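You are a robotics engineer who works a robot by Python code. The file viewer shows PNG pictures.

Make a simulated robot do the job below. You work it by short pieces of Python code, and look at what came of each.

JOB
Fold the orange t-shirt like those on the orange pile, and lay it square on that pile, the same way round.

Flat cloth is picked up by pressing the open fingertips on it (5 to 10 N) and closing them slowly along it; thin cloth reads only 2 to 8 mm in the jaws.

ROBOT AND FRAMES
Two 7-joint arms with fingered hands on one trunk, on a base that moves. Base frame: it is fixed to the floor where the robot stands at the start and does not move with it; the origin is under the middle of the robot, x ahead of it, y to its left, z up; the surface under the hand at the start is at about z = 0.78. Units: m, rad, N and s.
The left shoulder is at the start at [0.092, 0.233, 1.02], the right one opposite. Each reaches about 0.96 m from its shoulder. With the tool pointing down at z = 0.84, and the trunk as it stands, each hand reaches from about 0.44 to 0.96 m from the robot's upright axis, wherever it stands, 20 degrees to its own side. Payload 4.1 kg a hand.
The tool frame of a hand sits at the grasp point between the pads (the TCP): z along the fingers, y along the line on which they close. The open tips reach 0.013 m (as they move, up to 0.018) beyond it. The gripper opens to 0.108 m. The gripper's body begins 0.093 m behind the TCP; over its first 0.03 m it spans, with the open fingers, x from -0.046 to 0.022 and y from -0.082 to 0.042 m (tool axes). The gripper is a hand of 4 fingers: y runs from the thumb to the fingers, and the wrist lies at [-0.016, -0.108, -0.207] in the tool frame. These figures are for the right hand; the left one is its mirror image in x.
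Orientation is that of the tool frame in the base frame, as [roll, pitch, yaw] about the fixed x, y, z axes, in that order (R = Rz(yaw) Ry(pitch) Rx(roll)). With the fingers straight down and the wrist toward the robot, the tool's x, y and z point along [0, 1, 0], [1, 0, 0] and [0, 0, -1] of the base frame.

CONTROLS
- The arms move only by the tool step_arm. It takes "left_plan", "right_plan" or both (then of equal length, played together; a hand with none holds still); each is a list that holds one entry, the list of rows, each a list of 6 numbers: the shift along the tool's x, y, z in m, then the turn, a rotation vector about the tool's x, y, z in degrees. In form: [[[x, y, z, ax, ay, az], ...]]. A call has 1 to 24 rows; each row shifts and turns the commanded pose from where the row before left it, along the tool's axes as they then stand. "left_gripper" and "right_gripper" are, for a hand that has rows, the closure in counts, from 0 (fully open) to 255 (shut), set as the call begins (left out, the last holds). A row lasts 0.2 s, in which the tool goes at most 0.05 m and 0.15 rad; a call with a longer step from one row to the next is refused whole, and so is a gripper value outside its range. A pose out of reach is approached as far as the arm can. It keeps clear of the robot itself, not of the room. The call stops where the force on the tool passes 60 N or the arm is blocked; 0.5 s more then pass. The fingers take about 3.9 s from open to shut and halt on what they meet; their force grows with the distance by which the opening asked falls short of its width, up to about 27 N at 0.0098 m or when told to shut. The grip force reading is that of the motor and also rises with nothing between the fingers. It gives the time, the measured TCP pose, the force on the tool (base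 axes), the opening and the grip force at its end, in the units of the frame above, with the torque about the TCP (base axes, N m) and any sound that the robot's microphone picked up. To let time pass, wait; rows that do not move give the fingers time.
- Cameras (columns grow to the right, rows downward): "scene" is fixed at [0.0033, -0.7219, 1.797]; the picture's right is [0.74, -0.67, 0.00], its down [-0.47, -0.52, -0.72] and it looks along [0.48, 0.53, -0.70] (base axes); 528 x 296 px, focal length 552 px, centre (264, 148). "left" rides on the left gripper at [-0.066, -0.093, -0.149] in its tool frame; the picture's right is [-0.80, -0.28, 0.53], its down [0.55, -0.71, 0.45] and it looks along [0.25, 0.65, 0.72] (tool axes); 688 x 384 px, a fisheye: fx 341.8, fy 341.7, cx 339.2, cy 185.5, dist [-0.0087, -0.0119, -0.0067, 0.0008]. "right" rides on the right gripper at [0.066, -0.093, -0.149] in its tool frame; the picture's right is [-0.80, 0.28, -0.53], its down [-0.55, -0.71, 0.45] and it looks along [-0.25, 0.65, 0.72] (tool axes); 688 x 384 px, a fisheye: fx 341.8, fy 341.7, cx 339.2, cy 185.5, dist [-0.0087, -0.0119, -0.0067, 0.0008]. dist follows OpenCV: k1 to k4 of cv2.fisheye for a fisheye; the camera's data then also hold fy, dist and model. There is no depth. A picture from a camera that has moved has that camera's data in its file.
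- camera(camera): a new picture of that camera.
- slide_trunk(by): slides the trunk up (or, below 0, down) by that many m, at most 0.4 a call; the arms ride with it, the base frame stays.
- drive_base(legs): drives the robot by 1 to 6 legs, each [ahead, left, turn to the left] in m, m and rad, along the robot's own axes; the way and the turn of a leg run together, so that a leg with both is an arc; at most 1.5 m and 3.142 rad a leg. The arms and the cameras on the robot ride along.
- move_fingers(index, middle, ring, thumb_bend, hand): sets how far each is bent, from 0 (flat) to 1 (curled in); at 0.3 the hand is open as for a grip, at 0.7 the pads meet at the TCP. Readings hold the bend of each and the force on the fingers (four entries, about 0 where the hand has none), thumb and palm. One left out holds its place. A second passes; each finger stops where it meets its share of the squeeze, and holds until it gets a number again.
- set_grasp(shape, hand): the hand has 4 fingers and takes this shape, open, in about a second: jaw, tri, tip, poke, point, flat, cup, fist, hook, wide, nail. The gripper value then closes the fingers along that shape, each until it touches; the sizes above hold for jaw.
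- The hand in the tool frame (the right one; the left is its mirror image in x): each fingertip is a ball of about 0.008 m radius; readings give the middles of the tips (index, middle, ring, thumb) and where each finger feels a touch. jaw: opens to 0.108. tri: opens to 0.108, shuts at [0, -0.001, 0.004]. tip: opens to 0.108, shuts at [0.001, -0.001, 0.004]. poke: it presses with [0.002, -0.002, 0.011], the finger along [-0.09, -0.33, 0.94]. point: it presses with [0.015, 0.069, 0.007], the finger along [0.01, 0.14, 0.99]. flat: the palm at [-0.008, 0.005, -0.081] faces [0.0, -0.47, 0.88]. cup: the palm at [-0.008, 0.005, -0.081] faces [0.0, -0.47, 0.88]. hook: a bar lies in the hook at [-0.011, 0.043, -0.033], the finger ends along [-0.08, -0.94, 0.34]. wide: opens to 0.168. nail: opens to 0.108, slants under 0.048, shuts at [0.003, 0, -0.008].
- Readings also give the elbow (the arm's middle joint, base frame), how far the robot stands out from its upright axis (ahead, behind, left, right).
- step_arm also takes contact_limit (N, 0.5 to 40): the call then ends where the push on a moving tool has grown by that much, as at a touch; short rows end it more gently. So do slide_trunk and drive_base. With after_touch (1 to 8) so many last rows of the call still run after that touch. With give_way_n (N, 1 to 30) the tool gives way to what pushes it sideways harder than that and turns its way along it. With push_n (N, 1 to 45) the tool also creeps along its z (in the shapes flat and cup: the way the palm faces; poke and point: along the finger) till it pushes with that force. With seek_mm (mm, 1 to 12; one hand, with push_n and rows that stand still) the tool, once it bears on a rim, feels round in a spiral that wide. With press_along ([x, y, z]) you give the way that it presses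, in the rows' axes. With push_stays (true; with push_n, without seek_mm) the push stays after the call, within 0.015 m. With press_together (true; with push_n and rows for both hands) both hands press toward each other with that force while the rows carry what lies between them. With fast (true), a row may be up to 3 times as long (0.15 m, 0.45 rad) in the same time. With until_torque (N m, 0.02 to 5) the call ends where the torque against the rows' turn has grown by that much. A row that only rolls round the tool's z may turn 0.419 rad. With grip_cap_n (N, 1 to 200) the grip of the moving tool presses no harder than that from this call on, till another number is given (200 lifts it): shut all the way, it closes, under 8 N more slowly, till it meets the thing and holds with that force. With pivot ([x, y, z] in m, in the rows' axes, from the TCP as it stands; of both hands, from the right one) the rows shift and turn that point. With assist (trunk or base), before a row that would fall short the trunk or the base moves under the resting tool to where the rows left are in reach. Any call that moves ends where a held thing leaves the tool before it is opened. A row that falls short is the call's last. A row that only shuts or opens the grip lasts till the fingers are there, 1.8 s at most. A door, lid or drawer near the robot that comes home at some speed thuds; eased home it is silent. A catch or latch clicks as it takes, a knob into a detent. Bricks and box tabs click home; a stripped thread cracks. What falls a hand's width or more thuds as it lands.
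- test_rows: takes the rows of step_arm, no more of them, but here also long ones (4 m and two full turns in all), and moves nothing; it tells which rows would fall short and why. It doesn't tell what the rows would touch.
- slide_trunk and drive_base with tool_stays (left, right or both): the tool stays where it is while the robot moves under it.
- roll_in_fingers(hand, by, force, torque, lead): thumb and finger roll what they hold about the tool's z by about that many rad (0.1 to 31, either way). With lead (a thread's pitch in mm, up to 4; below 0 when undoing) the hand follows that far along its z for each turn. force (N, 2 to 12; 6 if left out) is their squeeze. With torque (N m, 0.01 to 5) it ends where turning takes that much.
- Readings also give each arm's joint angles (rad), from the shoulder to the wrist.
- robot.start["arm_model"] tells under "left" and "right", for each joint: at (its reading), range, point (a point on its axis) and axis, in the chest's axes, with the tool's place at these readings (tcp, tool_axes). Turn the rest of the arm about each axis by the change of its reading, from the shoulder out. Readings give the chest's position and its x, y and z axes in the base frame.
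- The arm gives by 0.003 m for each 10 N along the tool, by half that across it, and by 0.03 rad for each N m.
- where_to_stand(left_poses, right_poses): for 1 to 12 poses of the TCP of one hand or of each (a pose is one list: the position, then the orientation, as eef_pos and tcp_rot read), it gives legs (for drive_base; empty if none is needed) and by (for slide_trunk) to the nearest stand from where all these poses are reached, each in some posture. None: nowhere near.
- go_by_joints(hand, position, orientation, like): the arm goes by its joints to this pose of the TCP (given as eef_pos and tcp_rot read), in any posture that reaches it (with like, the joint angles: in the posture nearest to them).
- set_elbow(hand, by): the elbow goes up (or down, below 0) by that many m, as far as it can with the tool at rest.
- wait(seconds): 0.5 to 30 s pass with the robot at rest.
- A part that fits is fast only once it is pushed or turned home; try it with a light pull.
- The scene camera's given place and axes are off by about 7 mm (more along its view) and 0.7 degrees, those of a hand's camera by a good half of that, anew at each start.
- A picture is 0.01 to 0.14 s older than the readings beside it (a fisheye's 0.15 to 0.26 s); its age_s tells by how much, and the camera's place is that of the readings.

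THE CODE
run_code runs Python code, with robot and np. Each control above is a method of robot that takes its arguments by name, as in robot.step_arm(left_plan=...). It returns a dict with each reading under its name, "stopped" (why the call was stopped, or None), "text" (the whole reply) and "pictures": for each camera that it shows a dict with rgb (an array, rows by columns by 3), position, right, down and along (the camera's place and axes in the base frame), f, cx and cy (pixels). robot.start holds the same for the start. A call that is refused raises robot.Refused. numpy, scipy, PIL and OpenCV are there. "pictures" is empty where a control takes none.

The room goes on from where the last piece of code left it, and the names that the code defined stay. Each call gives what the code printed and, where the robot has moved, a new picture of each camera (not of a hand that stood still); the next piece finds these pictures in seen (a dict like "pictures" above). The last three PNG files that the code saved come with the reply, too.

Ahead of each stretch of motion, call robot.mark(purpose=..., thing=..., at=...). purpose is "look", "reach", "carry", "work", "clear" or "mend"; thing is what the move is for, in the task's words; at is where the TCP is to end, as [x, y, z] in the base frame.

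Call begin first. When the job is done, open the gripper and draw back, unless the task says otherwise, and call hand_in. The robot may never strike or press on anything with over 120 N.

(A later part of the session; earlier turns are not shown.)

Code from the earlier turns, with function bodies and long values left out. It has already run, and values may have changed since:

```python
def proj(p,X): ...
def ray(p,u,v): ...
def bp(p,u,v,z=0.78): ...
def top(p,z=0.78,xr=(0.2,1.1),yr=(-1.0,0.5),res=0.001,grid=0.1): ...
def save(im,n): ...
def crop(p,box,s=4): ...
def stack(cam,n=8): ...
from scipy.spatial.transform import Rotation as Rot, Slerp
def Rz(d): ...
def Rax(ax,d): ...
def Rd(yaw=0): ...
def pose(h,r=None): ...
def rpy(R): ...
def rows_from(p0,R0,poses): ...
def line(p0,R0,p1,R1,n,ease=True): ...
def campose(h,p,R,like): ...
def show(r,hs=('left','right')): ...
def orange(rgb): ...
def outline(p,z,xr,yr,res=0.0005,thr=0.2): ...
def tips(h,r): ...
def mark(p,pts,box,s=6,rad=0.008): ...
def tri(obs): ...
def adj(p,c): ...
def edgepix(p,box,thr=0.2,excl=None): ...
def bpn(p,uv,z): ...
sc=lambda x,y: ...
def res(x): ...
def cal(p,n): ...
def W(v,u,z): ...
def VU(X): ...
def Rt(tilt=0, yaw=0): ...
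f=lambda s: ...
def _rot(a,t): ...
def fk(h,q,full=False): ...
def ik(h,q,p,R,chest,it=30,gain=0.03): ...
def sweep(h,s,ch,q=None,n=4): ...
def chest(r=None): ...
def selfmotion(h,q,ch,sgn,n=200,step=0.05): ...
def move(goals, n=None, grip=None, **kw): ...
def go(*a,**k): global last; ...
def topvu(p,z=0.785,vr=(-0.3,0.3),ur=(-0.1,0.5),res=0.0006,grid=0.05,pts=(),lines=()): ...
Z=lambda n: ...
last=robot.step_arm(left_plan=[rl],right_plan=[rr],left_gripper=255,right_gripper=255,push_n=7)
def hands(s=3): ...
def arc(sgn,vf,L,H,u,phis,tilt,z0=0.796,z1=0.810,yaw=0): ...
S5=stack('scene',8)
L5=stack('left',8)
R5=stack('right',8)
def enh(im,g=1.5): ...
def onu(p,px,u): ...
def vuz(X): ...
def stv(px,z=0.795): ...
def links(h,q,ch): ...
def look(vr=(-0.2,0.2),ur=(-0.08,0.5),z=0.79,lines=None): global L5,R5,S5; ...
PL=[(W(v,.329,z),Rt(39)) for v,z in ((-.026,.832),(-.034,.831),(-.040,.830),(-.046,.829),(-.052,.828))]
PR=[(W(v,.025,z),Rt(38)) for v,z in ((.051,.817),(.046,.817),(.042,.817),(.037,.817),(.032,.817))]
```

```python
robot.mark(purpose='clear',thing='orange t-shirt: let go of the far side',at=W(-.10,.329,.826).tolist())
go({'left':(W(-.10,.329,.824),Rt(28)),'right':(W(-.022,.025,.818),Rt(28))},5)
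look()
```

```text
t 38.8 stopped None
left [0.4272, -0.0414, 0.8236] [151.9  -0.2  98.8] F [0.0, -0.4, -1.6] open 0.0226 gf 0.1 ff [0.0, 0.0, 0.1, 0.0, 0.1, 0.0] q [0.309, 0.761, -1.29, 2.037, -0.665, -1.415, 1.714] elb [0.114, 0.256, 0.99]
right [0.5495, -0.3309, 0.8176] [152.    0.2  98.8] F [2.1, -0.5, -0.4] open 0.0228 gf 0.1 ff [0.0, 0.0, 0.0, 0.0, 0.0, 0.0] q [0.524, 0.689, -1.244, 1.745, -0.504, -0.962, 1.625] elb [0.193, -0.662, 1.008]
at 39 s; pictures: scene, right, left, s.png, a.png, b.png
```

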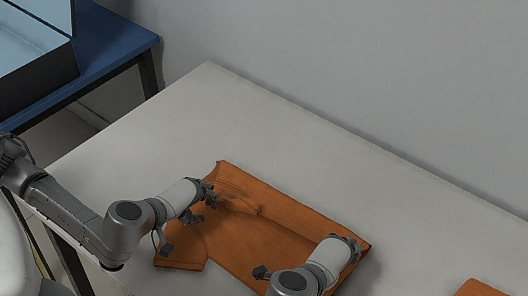

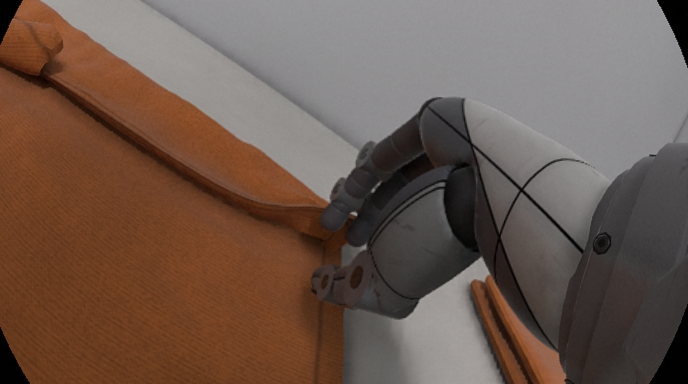

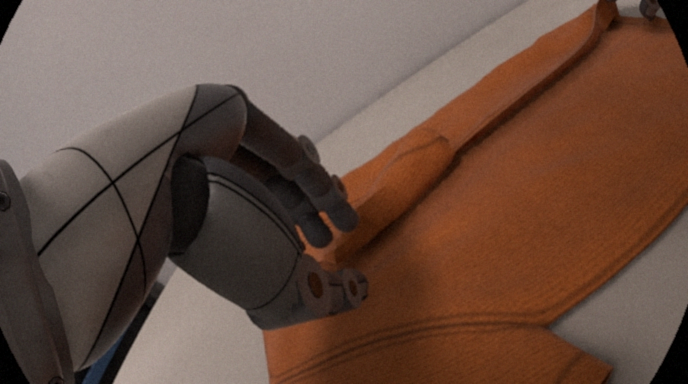

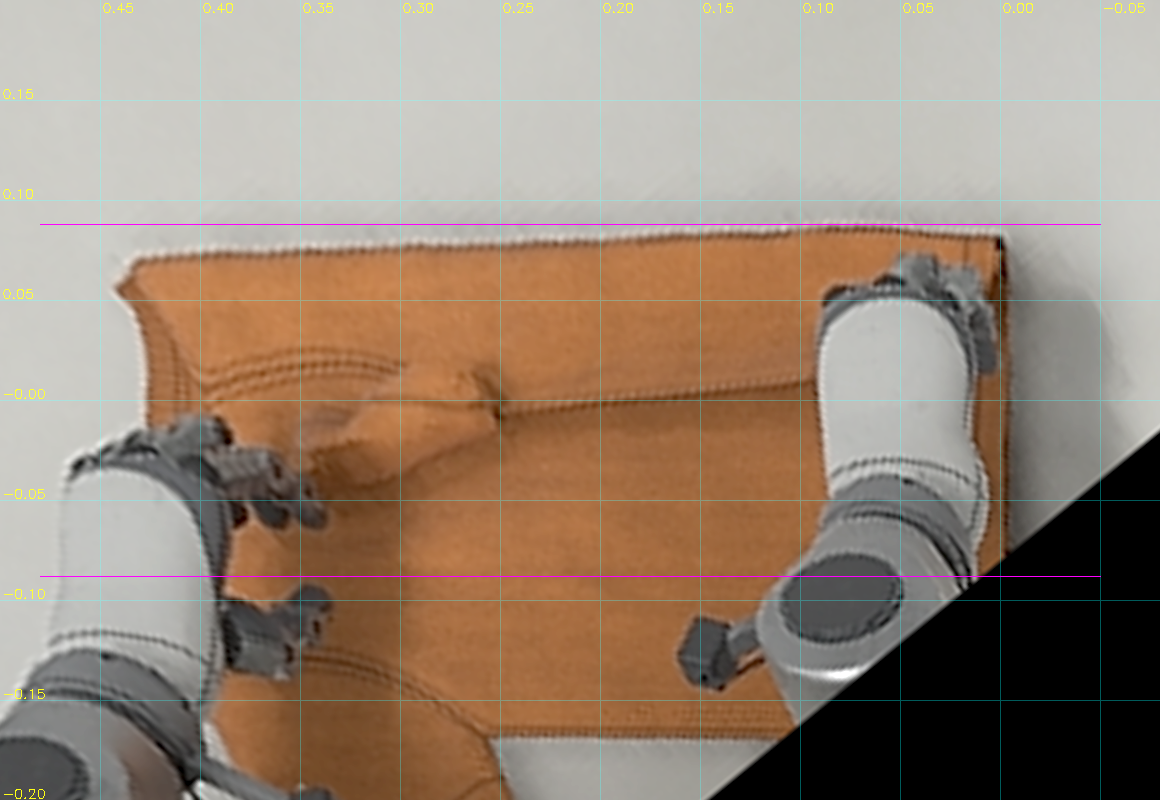

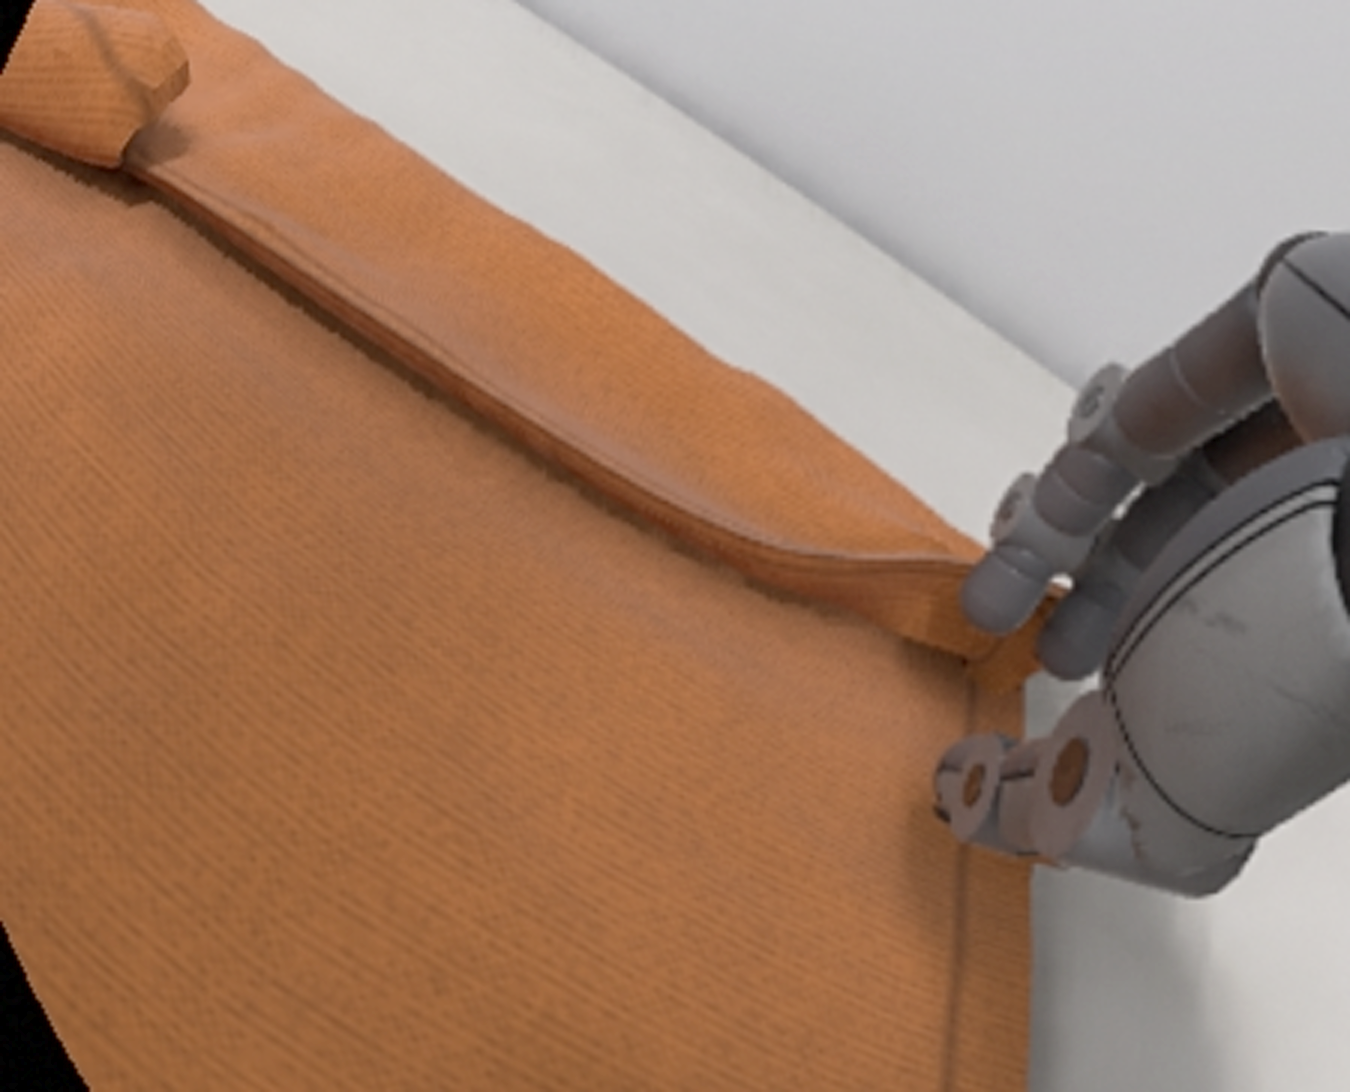

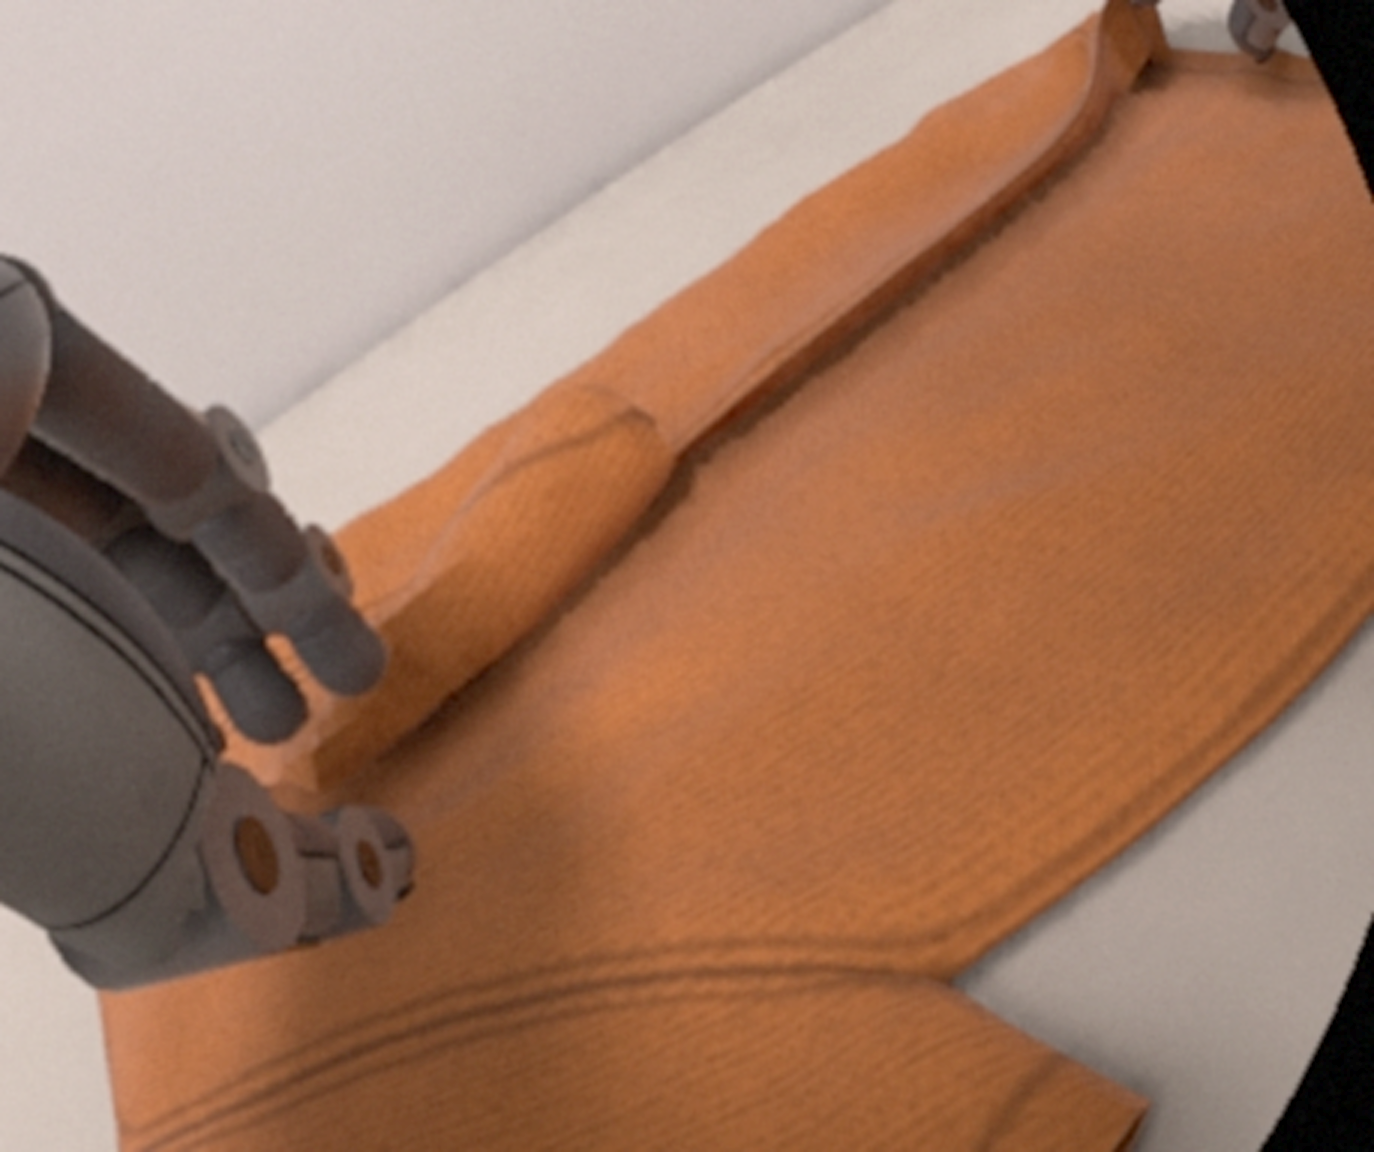

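```python
Sc=cal(S5,'scene')
pr=lambda x,y:(x/3-.5,y/3+19.5); pl=lambda x,y:(230+x/3-.5,y/3-.5)
for nm,o in (('cuff corner',[(Sc,stv((470,372),0.79)),(R5,pr(160,18)),(L5,pl(578,385))]),
             ('cuff corner2',[(Sc,stv((492,385),0.79)),(R5,pr(188,70)),(L5,pl(655,420))]),
             ('armpit',[(Sc,stv((502,415),0.79)),(R5,pr(125,165)),(L5,pl(675,458))]),
             ('hem corner',[(R5,pr(1060,590)),(L5,pl(1150,0))])):
    X,e=tri(o); print(nm,vuz(X),e)
save(enh(crop(S5,(180,150,300,240),10)),'s.png')
save(enh(crop(R5,(0,0,140,120),8)),'a.png')
save(enh(crop(L5,(290,100,490,300),6)),'b.png')
```

```text
cuff corner [-0.009   0.2506  0.8235] [array([-1.9, -0.3]), array([3.9, 2.1]), array([ 1.1, -0.8])]
cuff corner2 [-0.007   0.2417  0.8105] [array([-0.1,  0.8]), array([-3.5,  8.1]), array([-6.9, -6.2])]
armpit [-0.0141  0.2434  0.7951] [array([-0. ,  1.5]), array([ 2.6, -2. ]), array([-3. ,  0.7])]
hem corner [-0.0052  0.0255  0.8261] [array([-5.,  9.]), array([-4.3, -5.1])]
at 39 s; pictures: s.png, a.png, b.png
```

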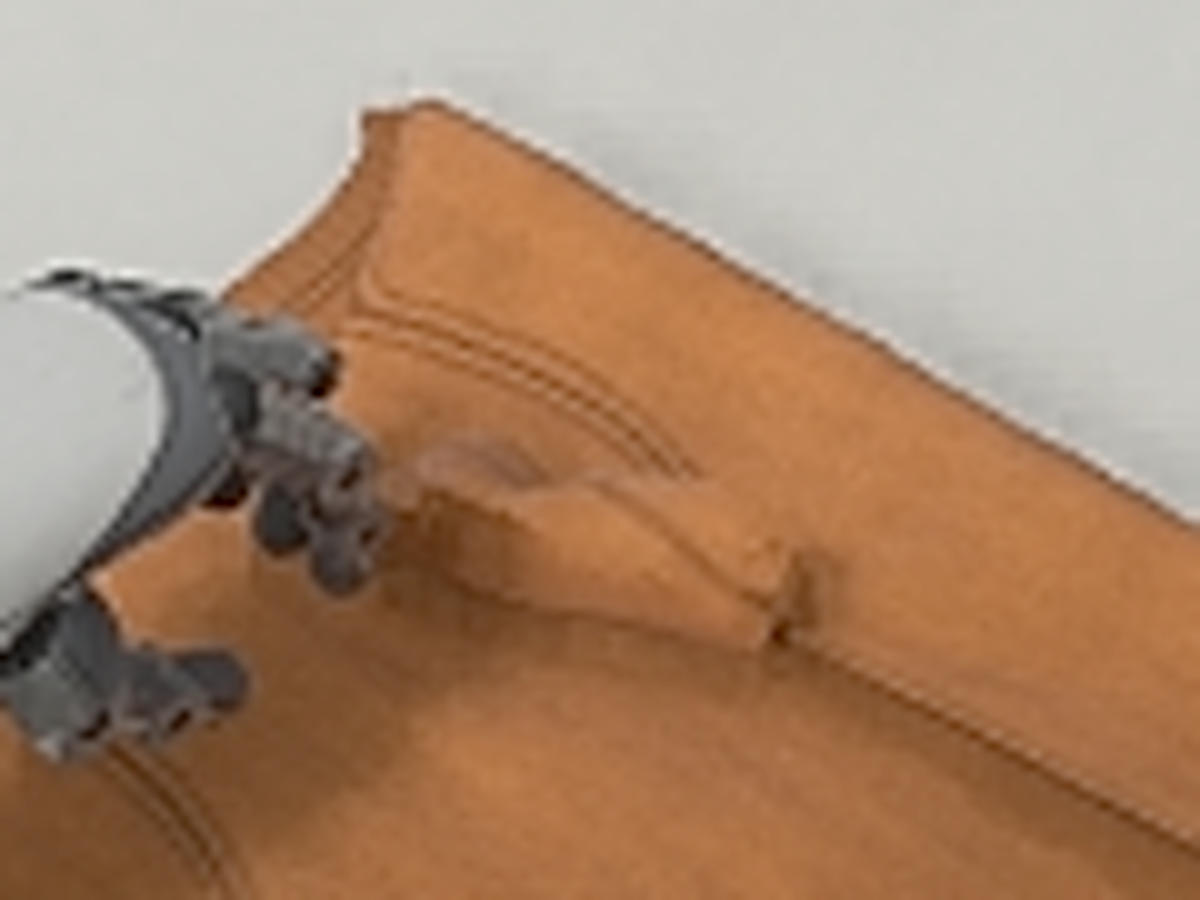

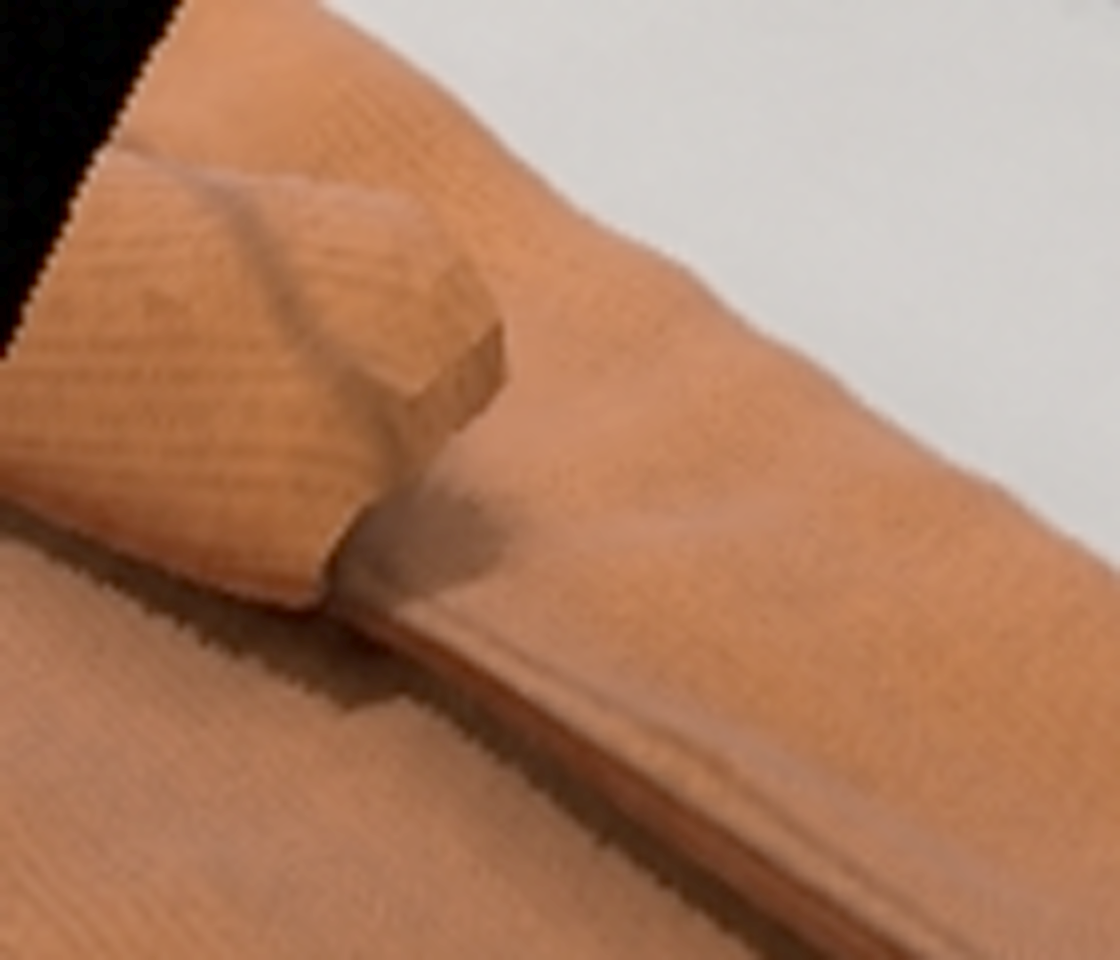

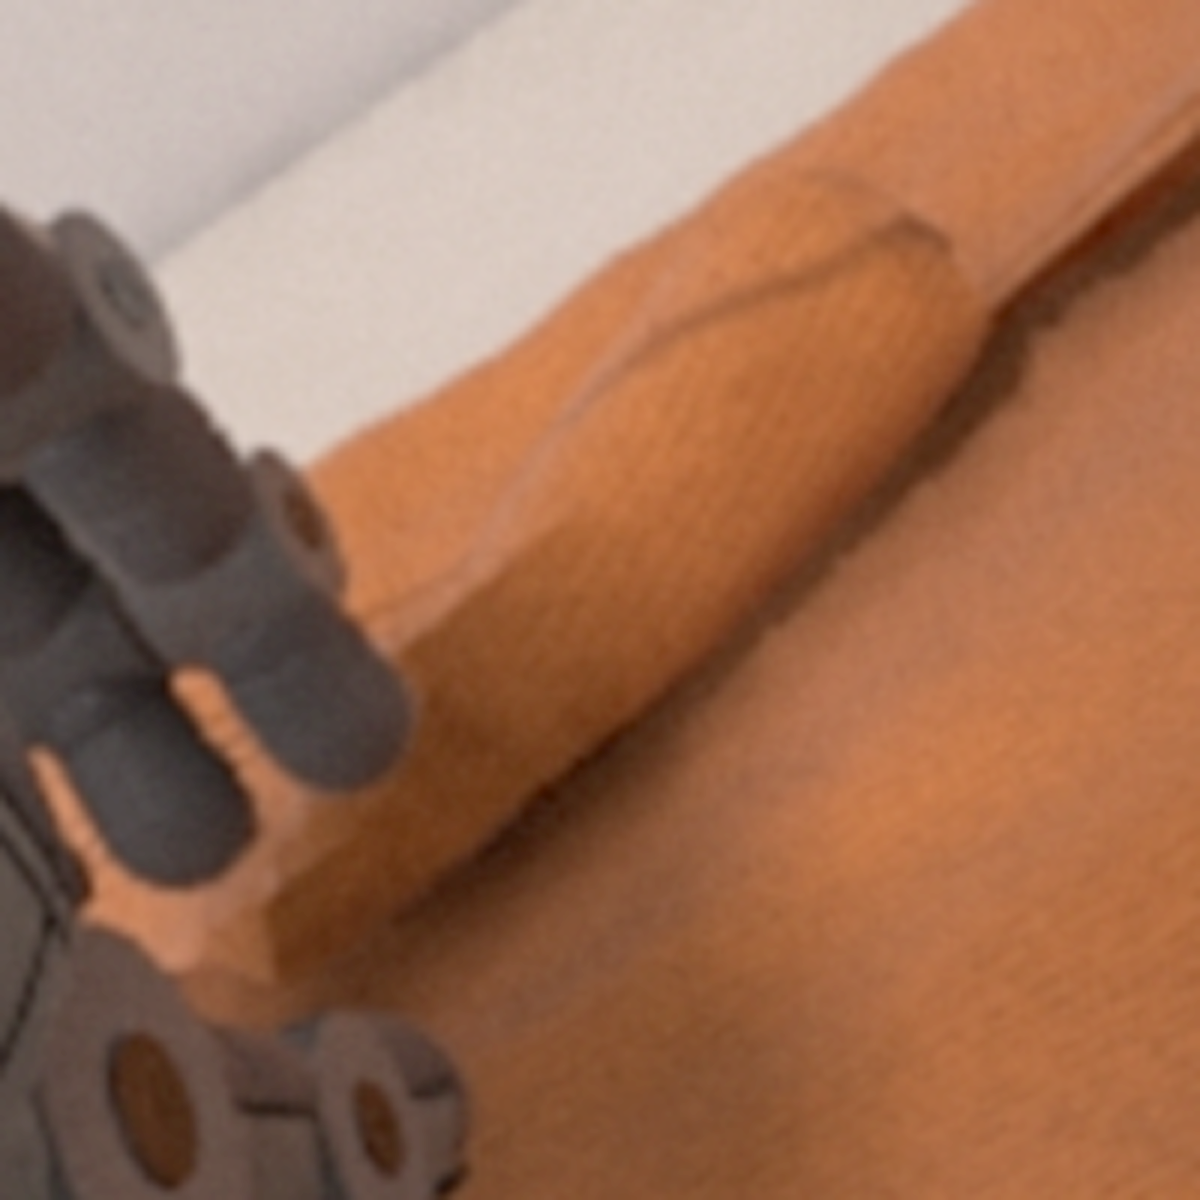

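```python
from scipy.interpolate import CubicSpline, PchipInterpolator
def path(h,way,n):
    # smooth path through (pos,R) waypoints, from the present pose
    p0,R0_=pose(h); P_=np.array([p0]+[w[0] for w in way]); Rs=Rot.from_matrix([R0_]+[w[1] for w in way])
    d=np.linalg.norm(np.diff(P_,axis=0),axis=1)+0.15*(Rs[1:]*Rs[:-1].inv()).magnitude()+1e-4
    s=np.r_[0,np.cumsum(d)]; s/=s[-1]; f=PchipInterpolator(s,P_); sl=Slerp(s,Rs); o=[]
    for i in range(1,n+1):
        t=i/n; t=min(1,0.6*t+0.4*(3*t*t-2*t**3)); o.append((f(t),sl(t).as_matrix()))
    return o
robot.mark(purpose='mend',thing='orange t-shirt: stroke the curled cuff and hem corner flat',at=W(.035,.29,.80).tolist())
go({'left':path('left',[(W(-.07,.32,.853),Rt(20)),(W(.0,.30,.856),Rt(5)),(W(.037,.292,.832),Rt(-2))],8),
    'right':path('right',[(W(-.01,.025,.846),Rt(20)),(W(.035,.027,.853),Rt(5)),(W(.064,.028,.835),Rt(-2))],8)},grip={'left':238,'right':238})
look()
print(last['left_fingertips'],last['right_fingertips'])
```

```text
t 41.5 stopped None
left [0.5681, -0.0576, 0.8312] [-178.1    0.4   98.5] F [1.3, 1.3, 0.5] open 0.0088 gf 0.0 ff [0.0, 0.0, 0.0, 0.1, 0.0, 0.0] q [0.682, 0.674, -1.07, 1.796, 0.314, -1.351, 1.363] elb [0.248, 0.209, 1.045]
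right [0.6347, -0.3138, 0.8349] [-177.9   -0.1   98.8] F [0.0, -0.8, -0.2] open 0.0055 gf 0.1 ff [0.1, 0.0, 0.0, 0.1, 0.1, 0.0] q [0.941, 0.613, -1.276, 1.548, 0.525, -1.047, 1.183] elb [0.316, -0.603, 1.1]
[[-0.0088, 0.0125, 0.0032], [0.01, 0.0107, 0.0039], [0.0266, 0.0121, -0.0009], [0.0001, -0.0124, 0.003]] [[0.0093, 0.0106, 0.0052], [-0.0097, 0.0107, 0.0053], [-0.0267, 0.0115, -0.0007], [-0.0001, -0.0124, 0.0035]]
at 42 s; pictures: scene, right, left, s.png, a.png, b.png
```

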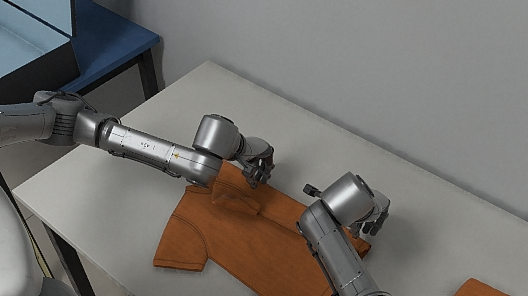

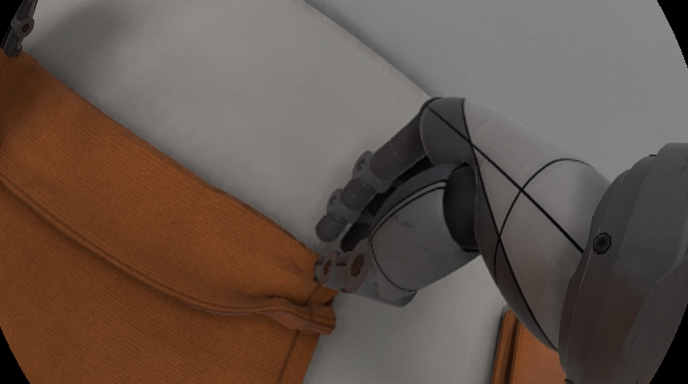

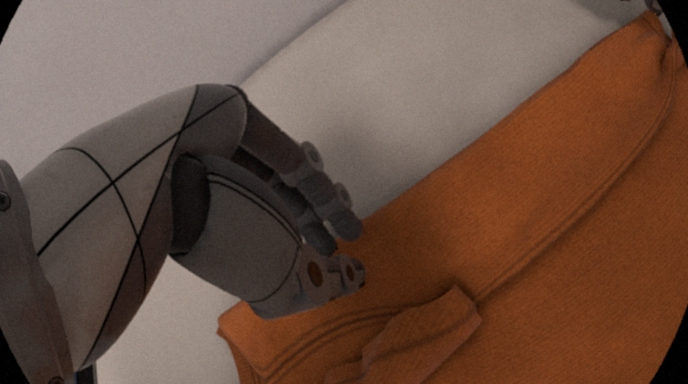

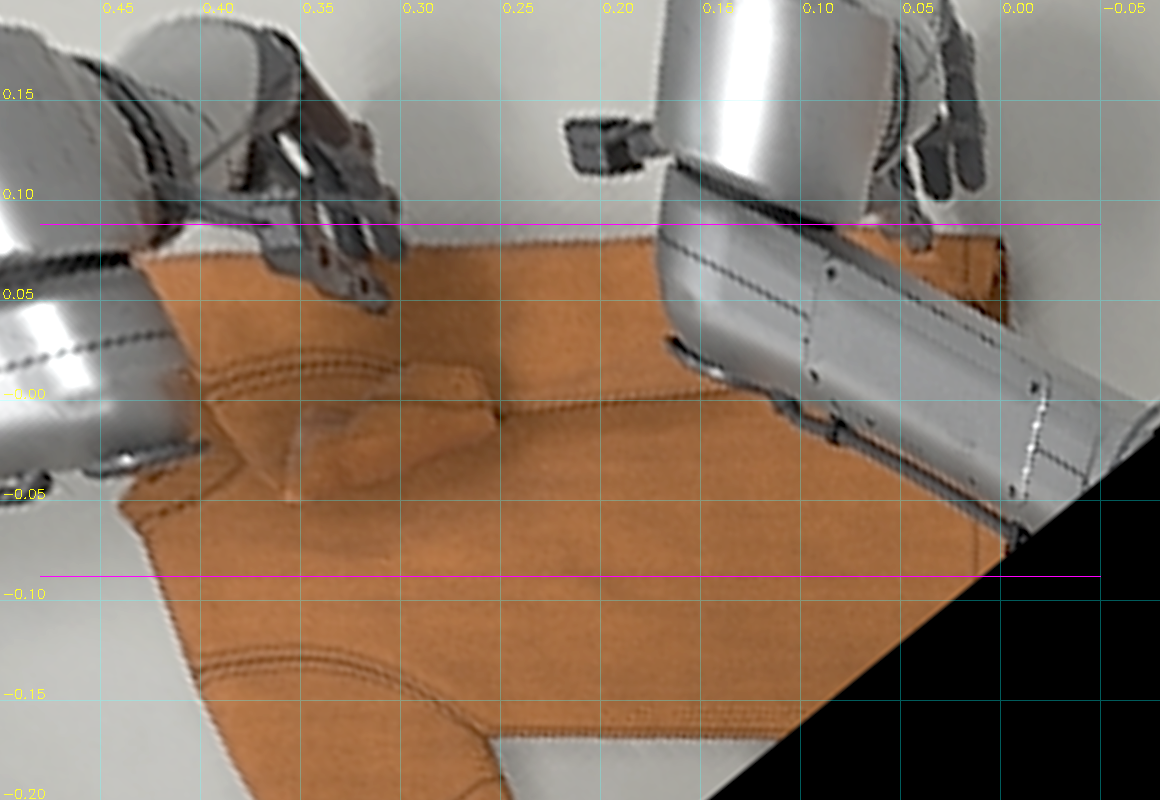

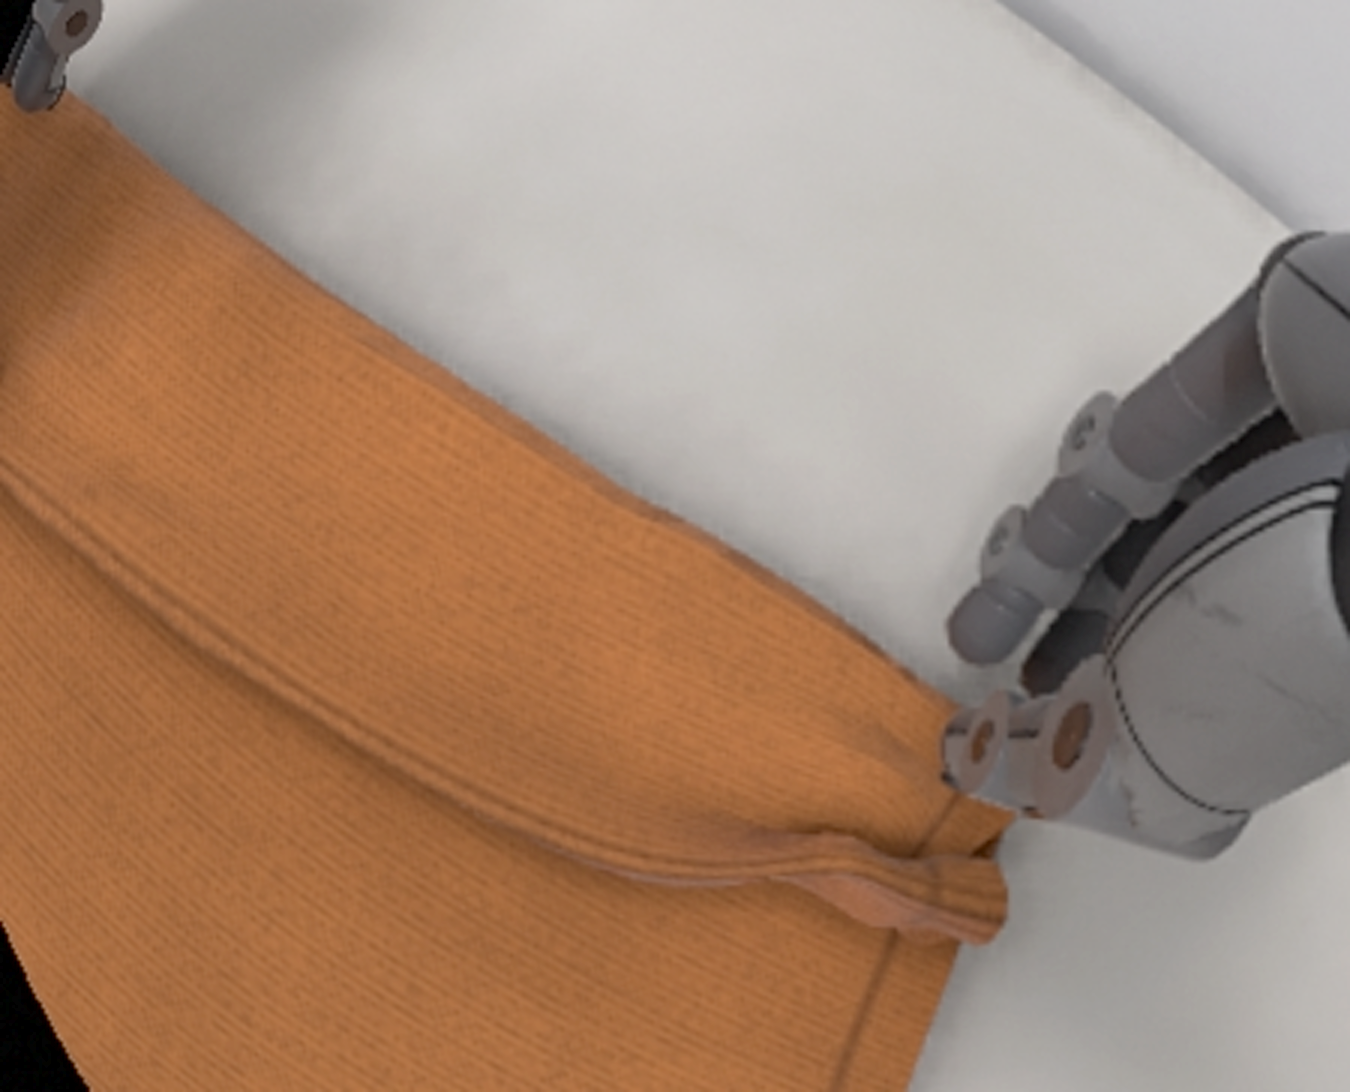

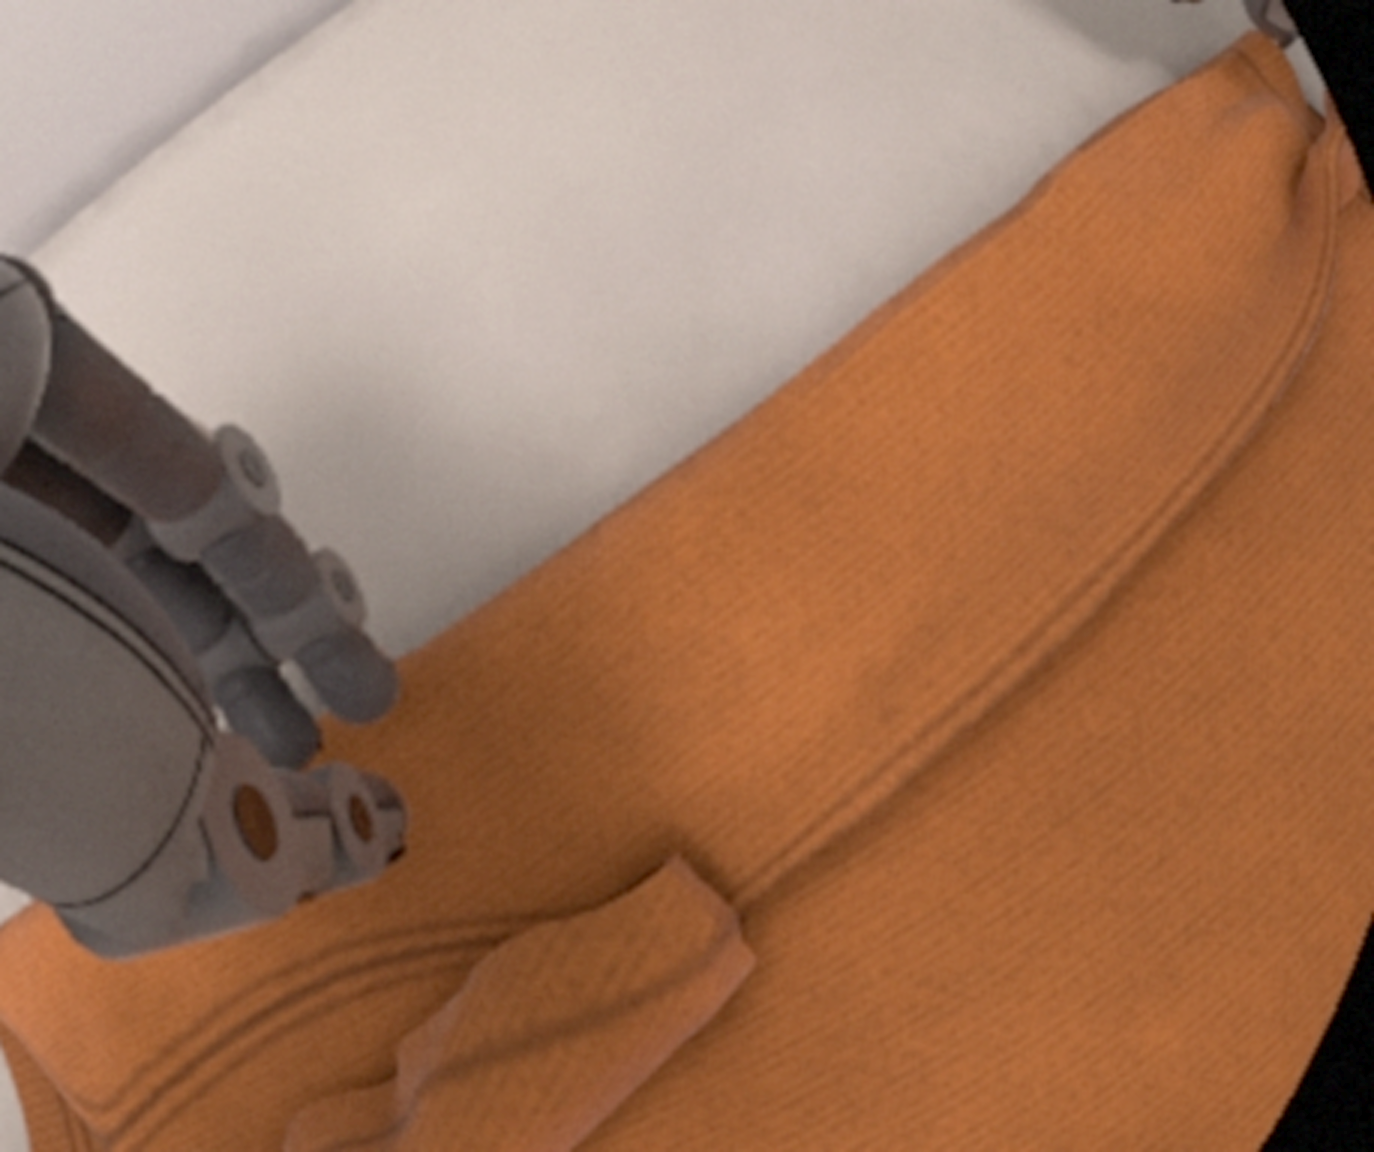

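```python
go({'left':(W(.036,.292,.803),Rt(-4)),'right':(W(.061,.024,.804),Rt(-4))},3)
last=robot.step_arm(left_plan=Z(4),right_plan=Z(4),push_n=4); show(last)
rl=[[0,-0.00275,0,0,0,0]]*18
rr=[[0,-0.00275,0,0,0,0]]*11+[[0,0,0,0,0,0]]*7
last=robot.step_arm(left_plan=[rl],right_plan=[rr],left_gripper=0,right_gripper=100,push_n=4); show(last)
print(np.round([vuz(t) for t in tips('left',last)],3),np.round([vuz(t) for t in tips('right',last)],3))
look()
```

```text
t 42.7 stopped None
left [0.5672, -0.0577, 0.8032] [-176.2   -0.4   98.5] F [1.6, 1.5, -0.6] open 0.0088 gf 0.0 ff [0.0, 0.1, 0.0, 0.0, 0.0, 0.1] q [0.672, 0.644, -1.086, 1.726, 0.318, -1.318, 1.346] elb [0.246, 0.2, 1.036]
right [0.6317, -0.3194, 0.8038] [-176.    -0.2   98.5] F [0.5, -0.2, -0.2] open 0.0056 gf 0.1 ff [0.1, 0.0, 0.1, 0.1, 0.0, 0.0] q [0.915, 0.585, -1.285, 1.48, 0.536, -1.009, 1.159] elb [0.311, -0.597, 1.088]
t 44.0 stopped None
left [0.5671, -0.0579, 0.7968] [-176.3   -0.4   98.5] F [2.8, 0.9, 3.7] open 0.0089 gf 0.2 ff [0.1, 0.1, 0.0, 0.1, 0.1, 0.0] q [0.665, 0.637, -1.087, 1.71, 0.307, -1.304, 1.347] elb [0.244, 0.198, 1.033]
right [0.6306, -0.319, 0.7974] [-176.    -0.3   98.5] F [0.8, -0.8, 1.4] open 0.0056 gf 0.0 ff [0.0, 0.1, 0.0, 0.1, 0.0, 0.0] q [0.906, 0.578, -1.286, 1.466, 0.527, -0.998, 1.161] elb [0.31, -0.595, 1.084]
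t 48.1 stopped None
left [0.5174, -0.0653, 0.8] [-176.6   -0.4   98.5] F [2.0, 0.8, 2.7] open 0.1036 gf 0.0 ff [0.0, 0.1, 0.0, 0.0, 0.0, 0.1] q [0.588, 0.66, -1.094, 1.864, 0.232, -1.396, 1.395] elb [0.219, 0.211, 1.0189]
right [0.6009, -0.3239, 0.7954] [-176.3    0.1   98.4] F [1.5, 1.6, 3.5] open 0.0659 gf 0.1 ff [0.2, 3.8, 0.0, 0.1, 0.0, 0.0] q [0.855, 0.616, -1.281, 1.576, 0.461, -1.049, 1.206] elb [0.295, -0.613, 1.075]
[[ 0.038  0.285  0.791]
 [ 0.045  0.302  0.792]
 [ 0.048  0.318  0.795]
 [-0.076  0.3    0.802]] [[ 0.068  0.033  0.789]
 [ 0.069  0.014  0.789]
 [ 0.071 -0.004  0.792]
 [-0.012  0.021  0.795]]
at 48 s; pictures: scene, right, left, s.png, a.png, b.png
```

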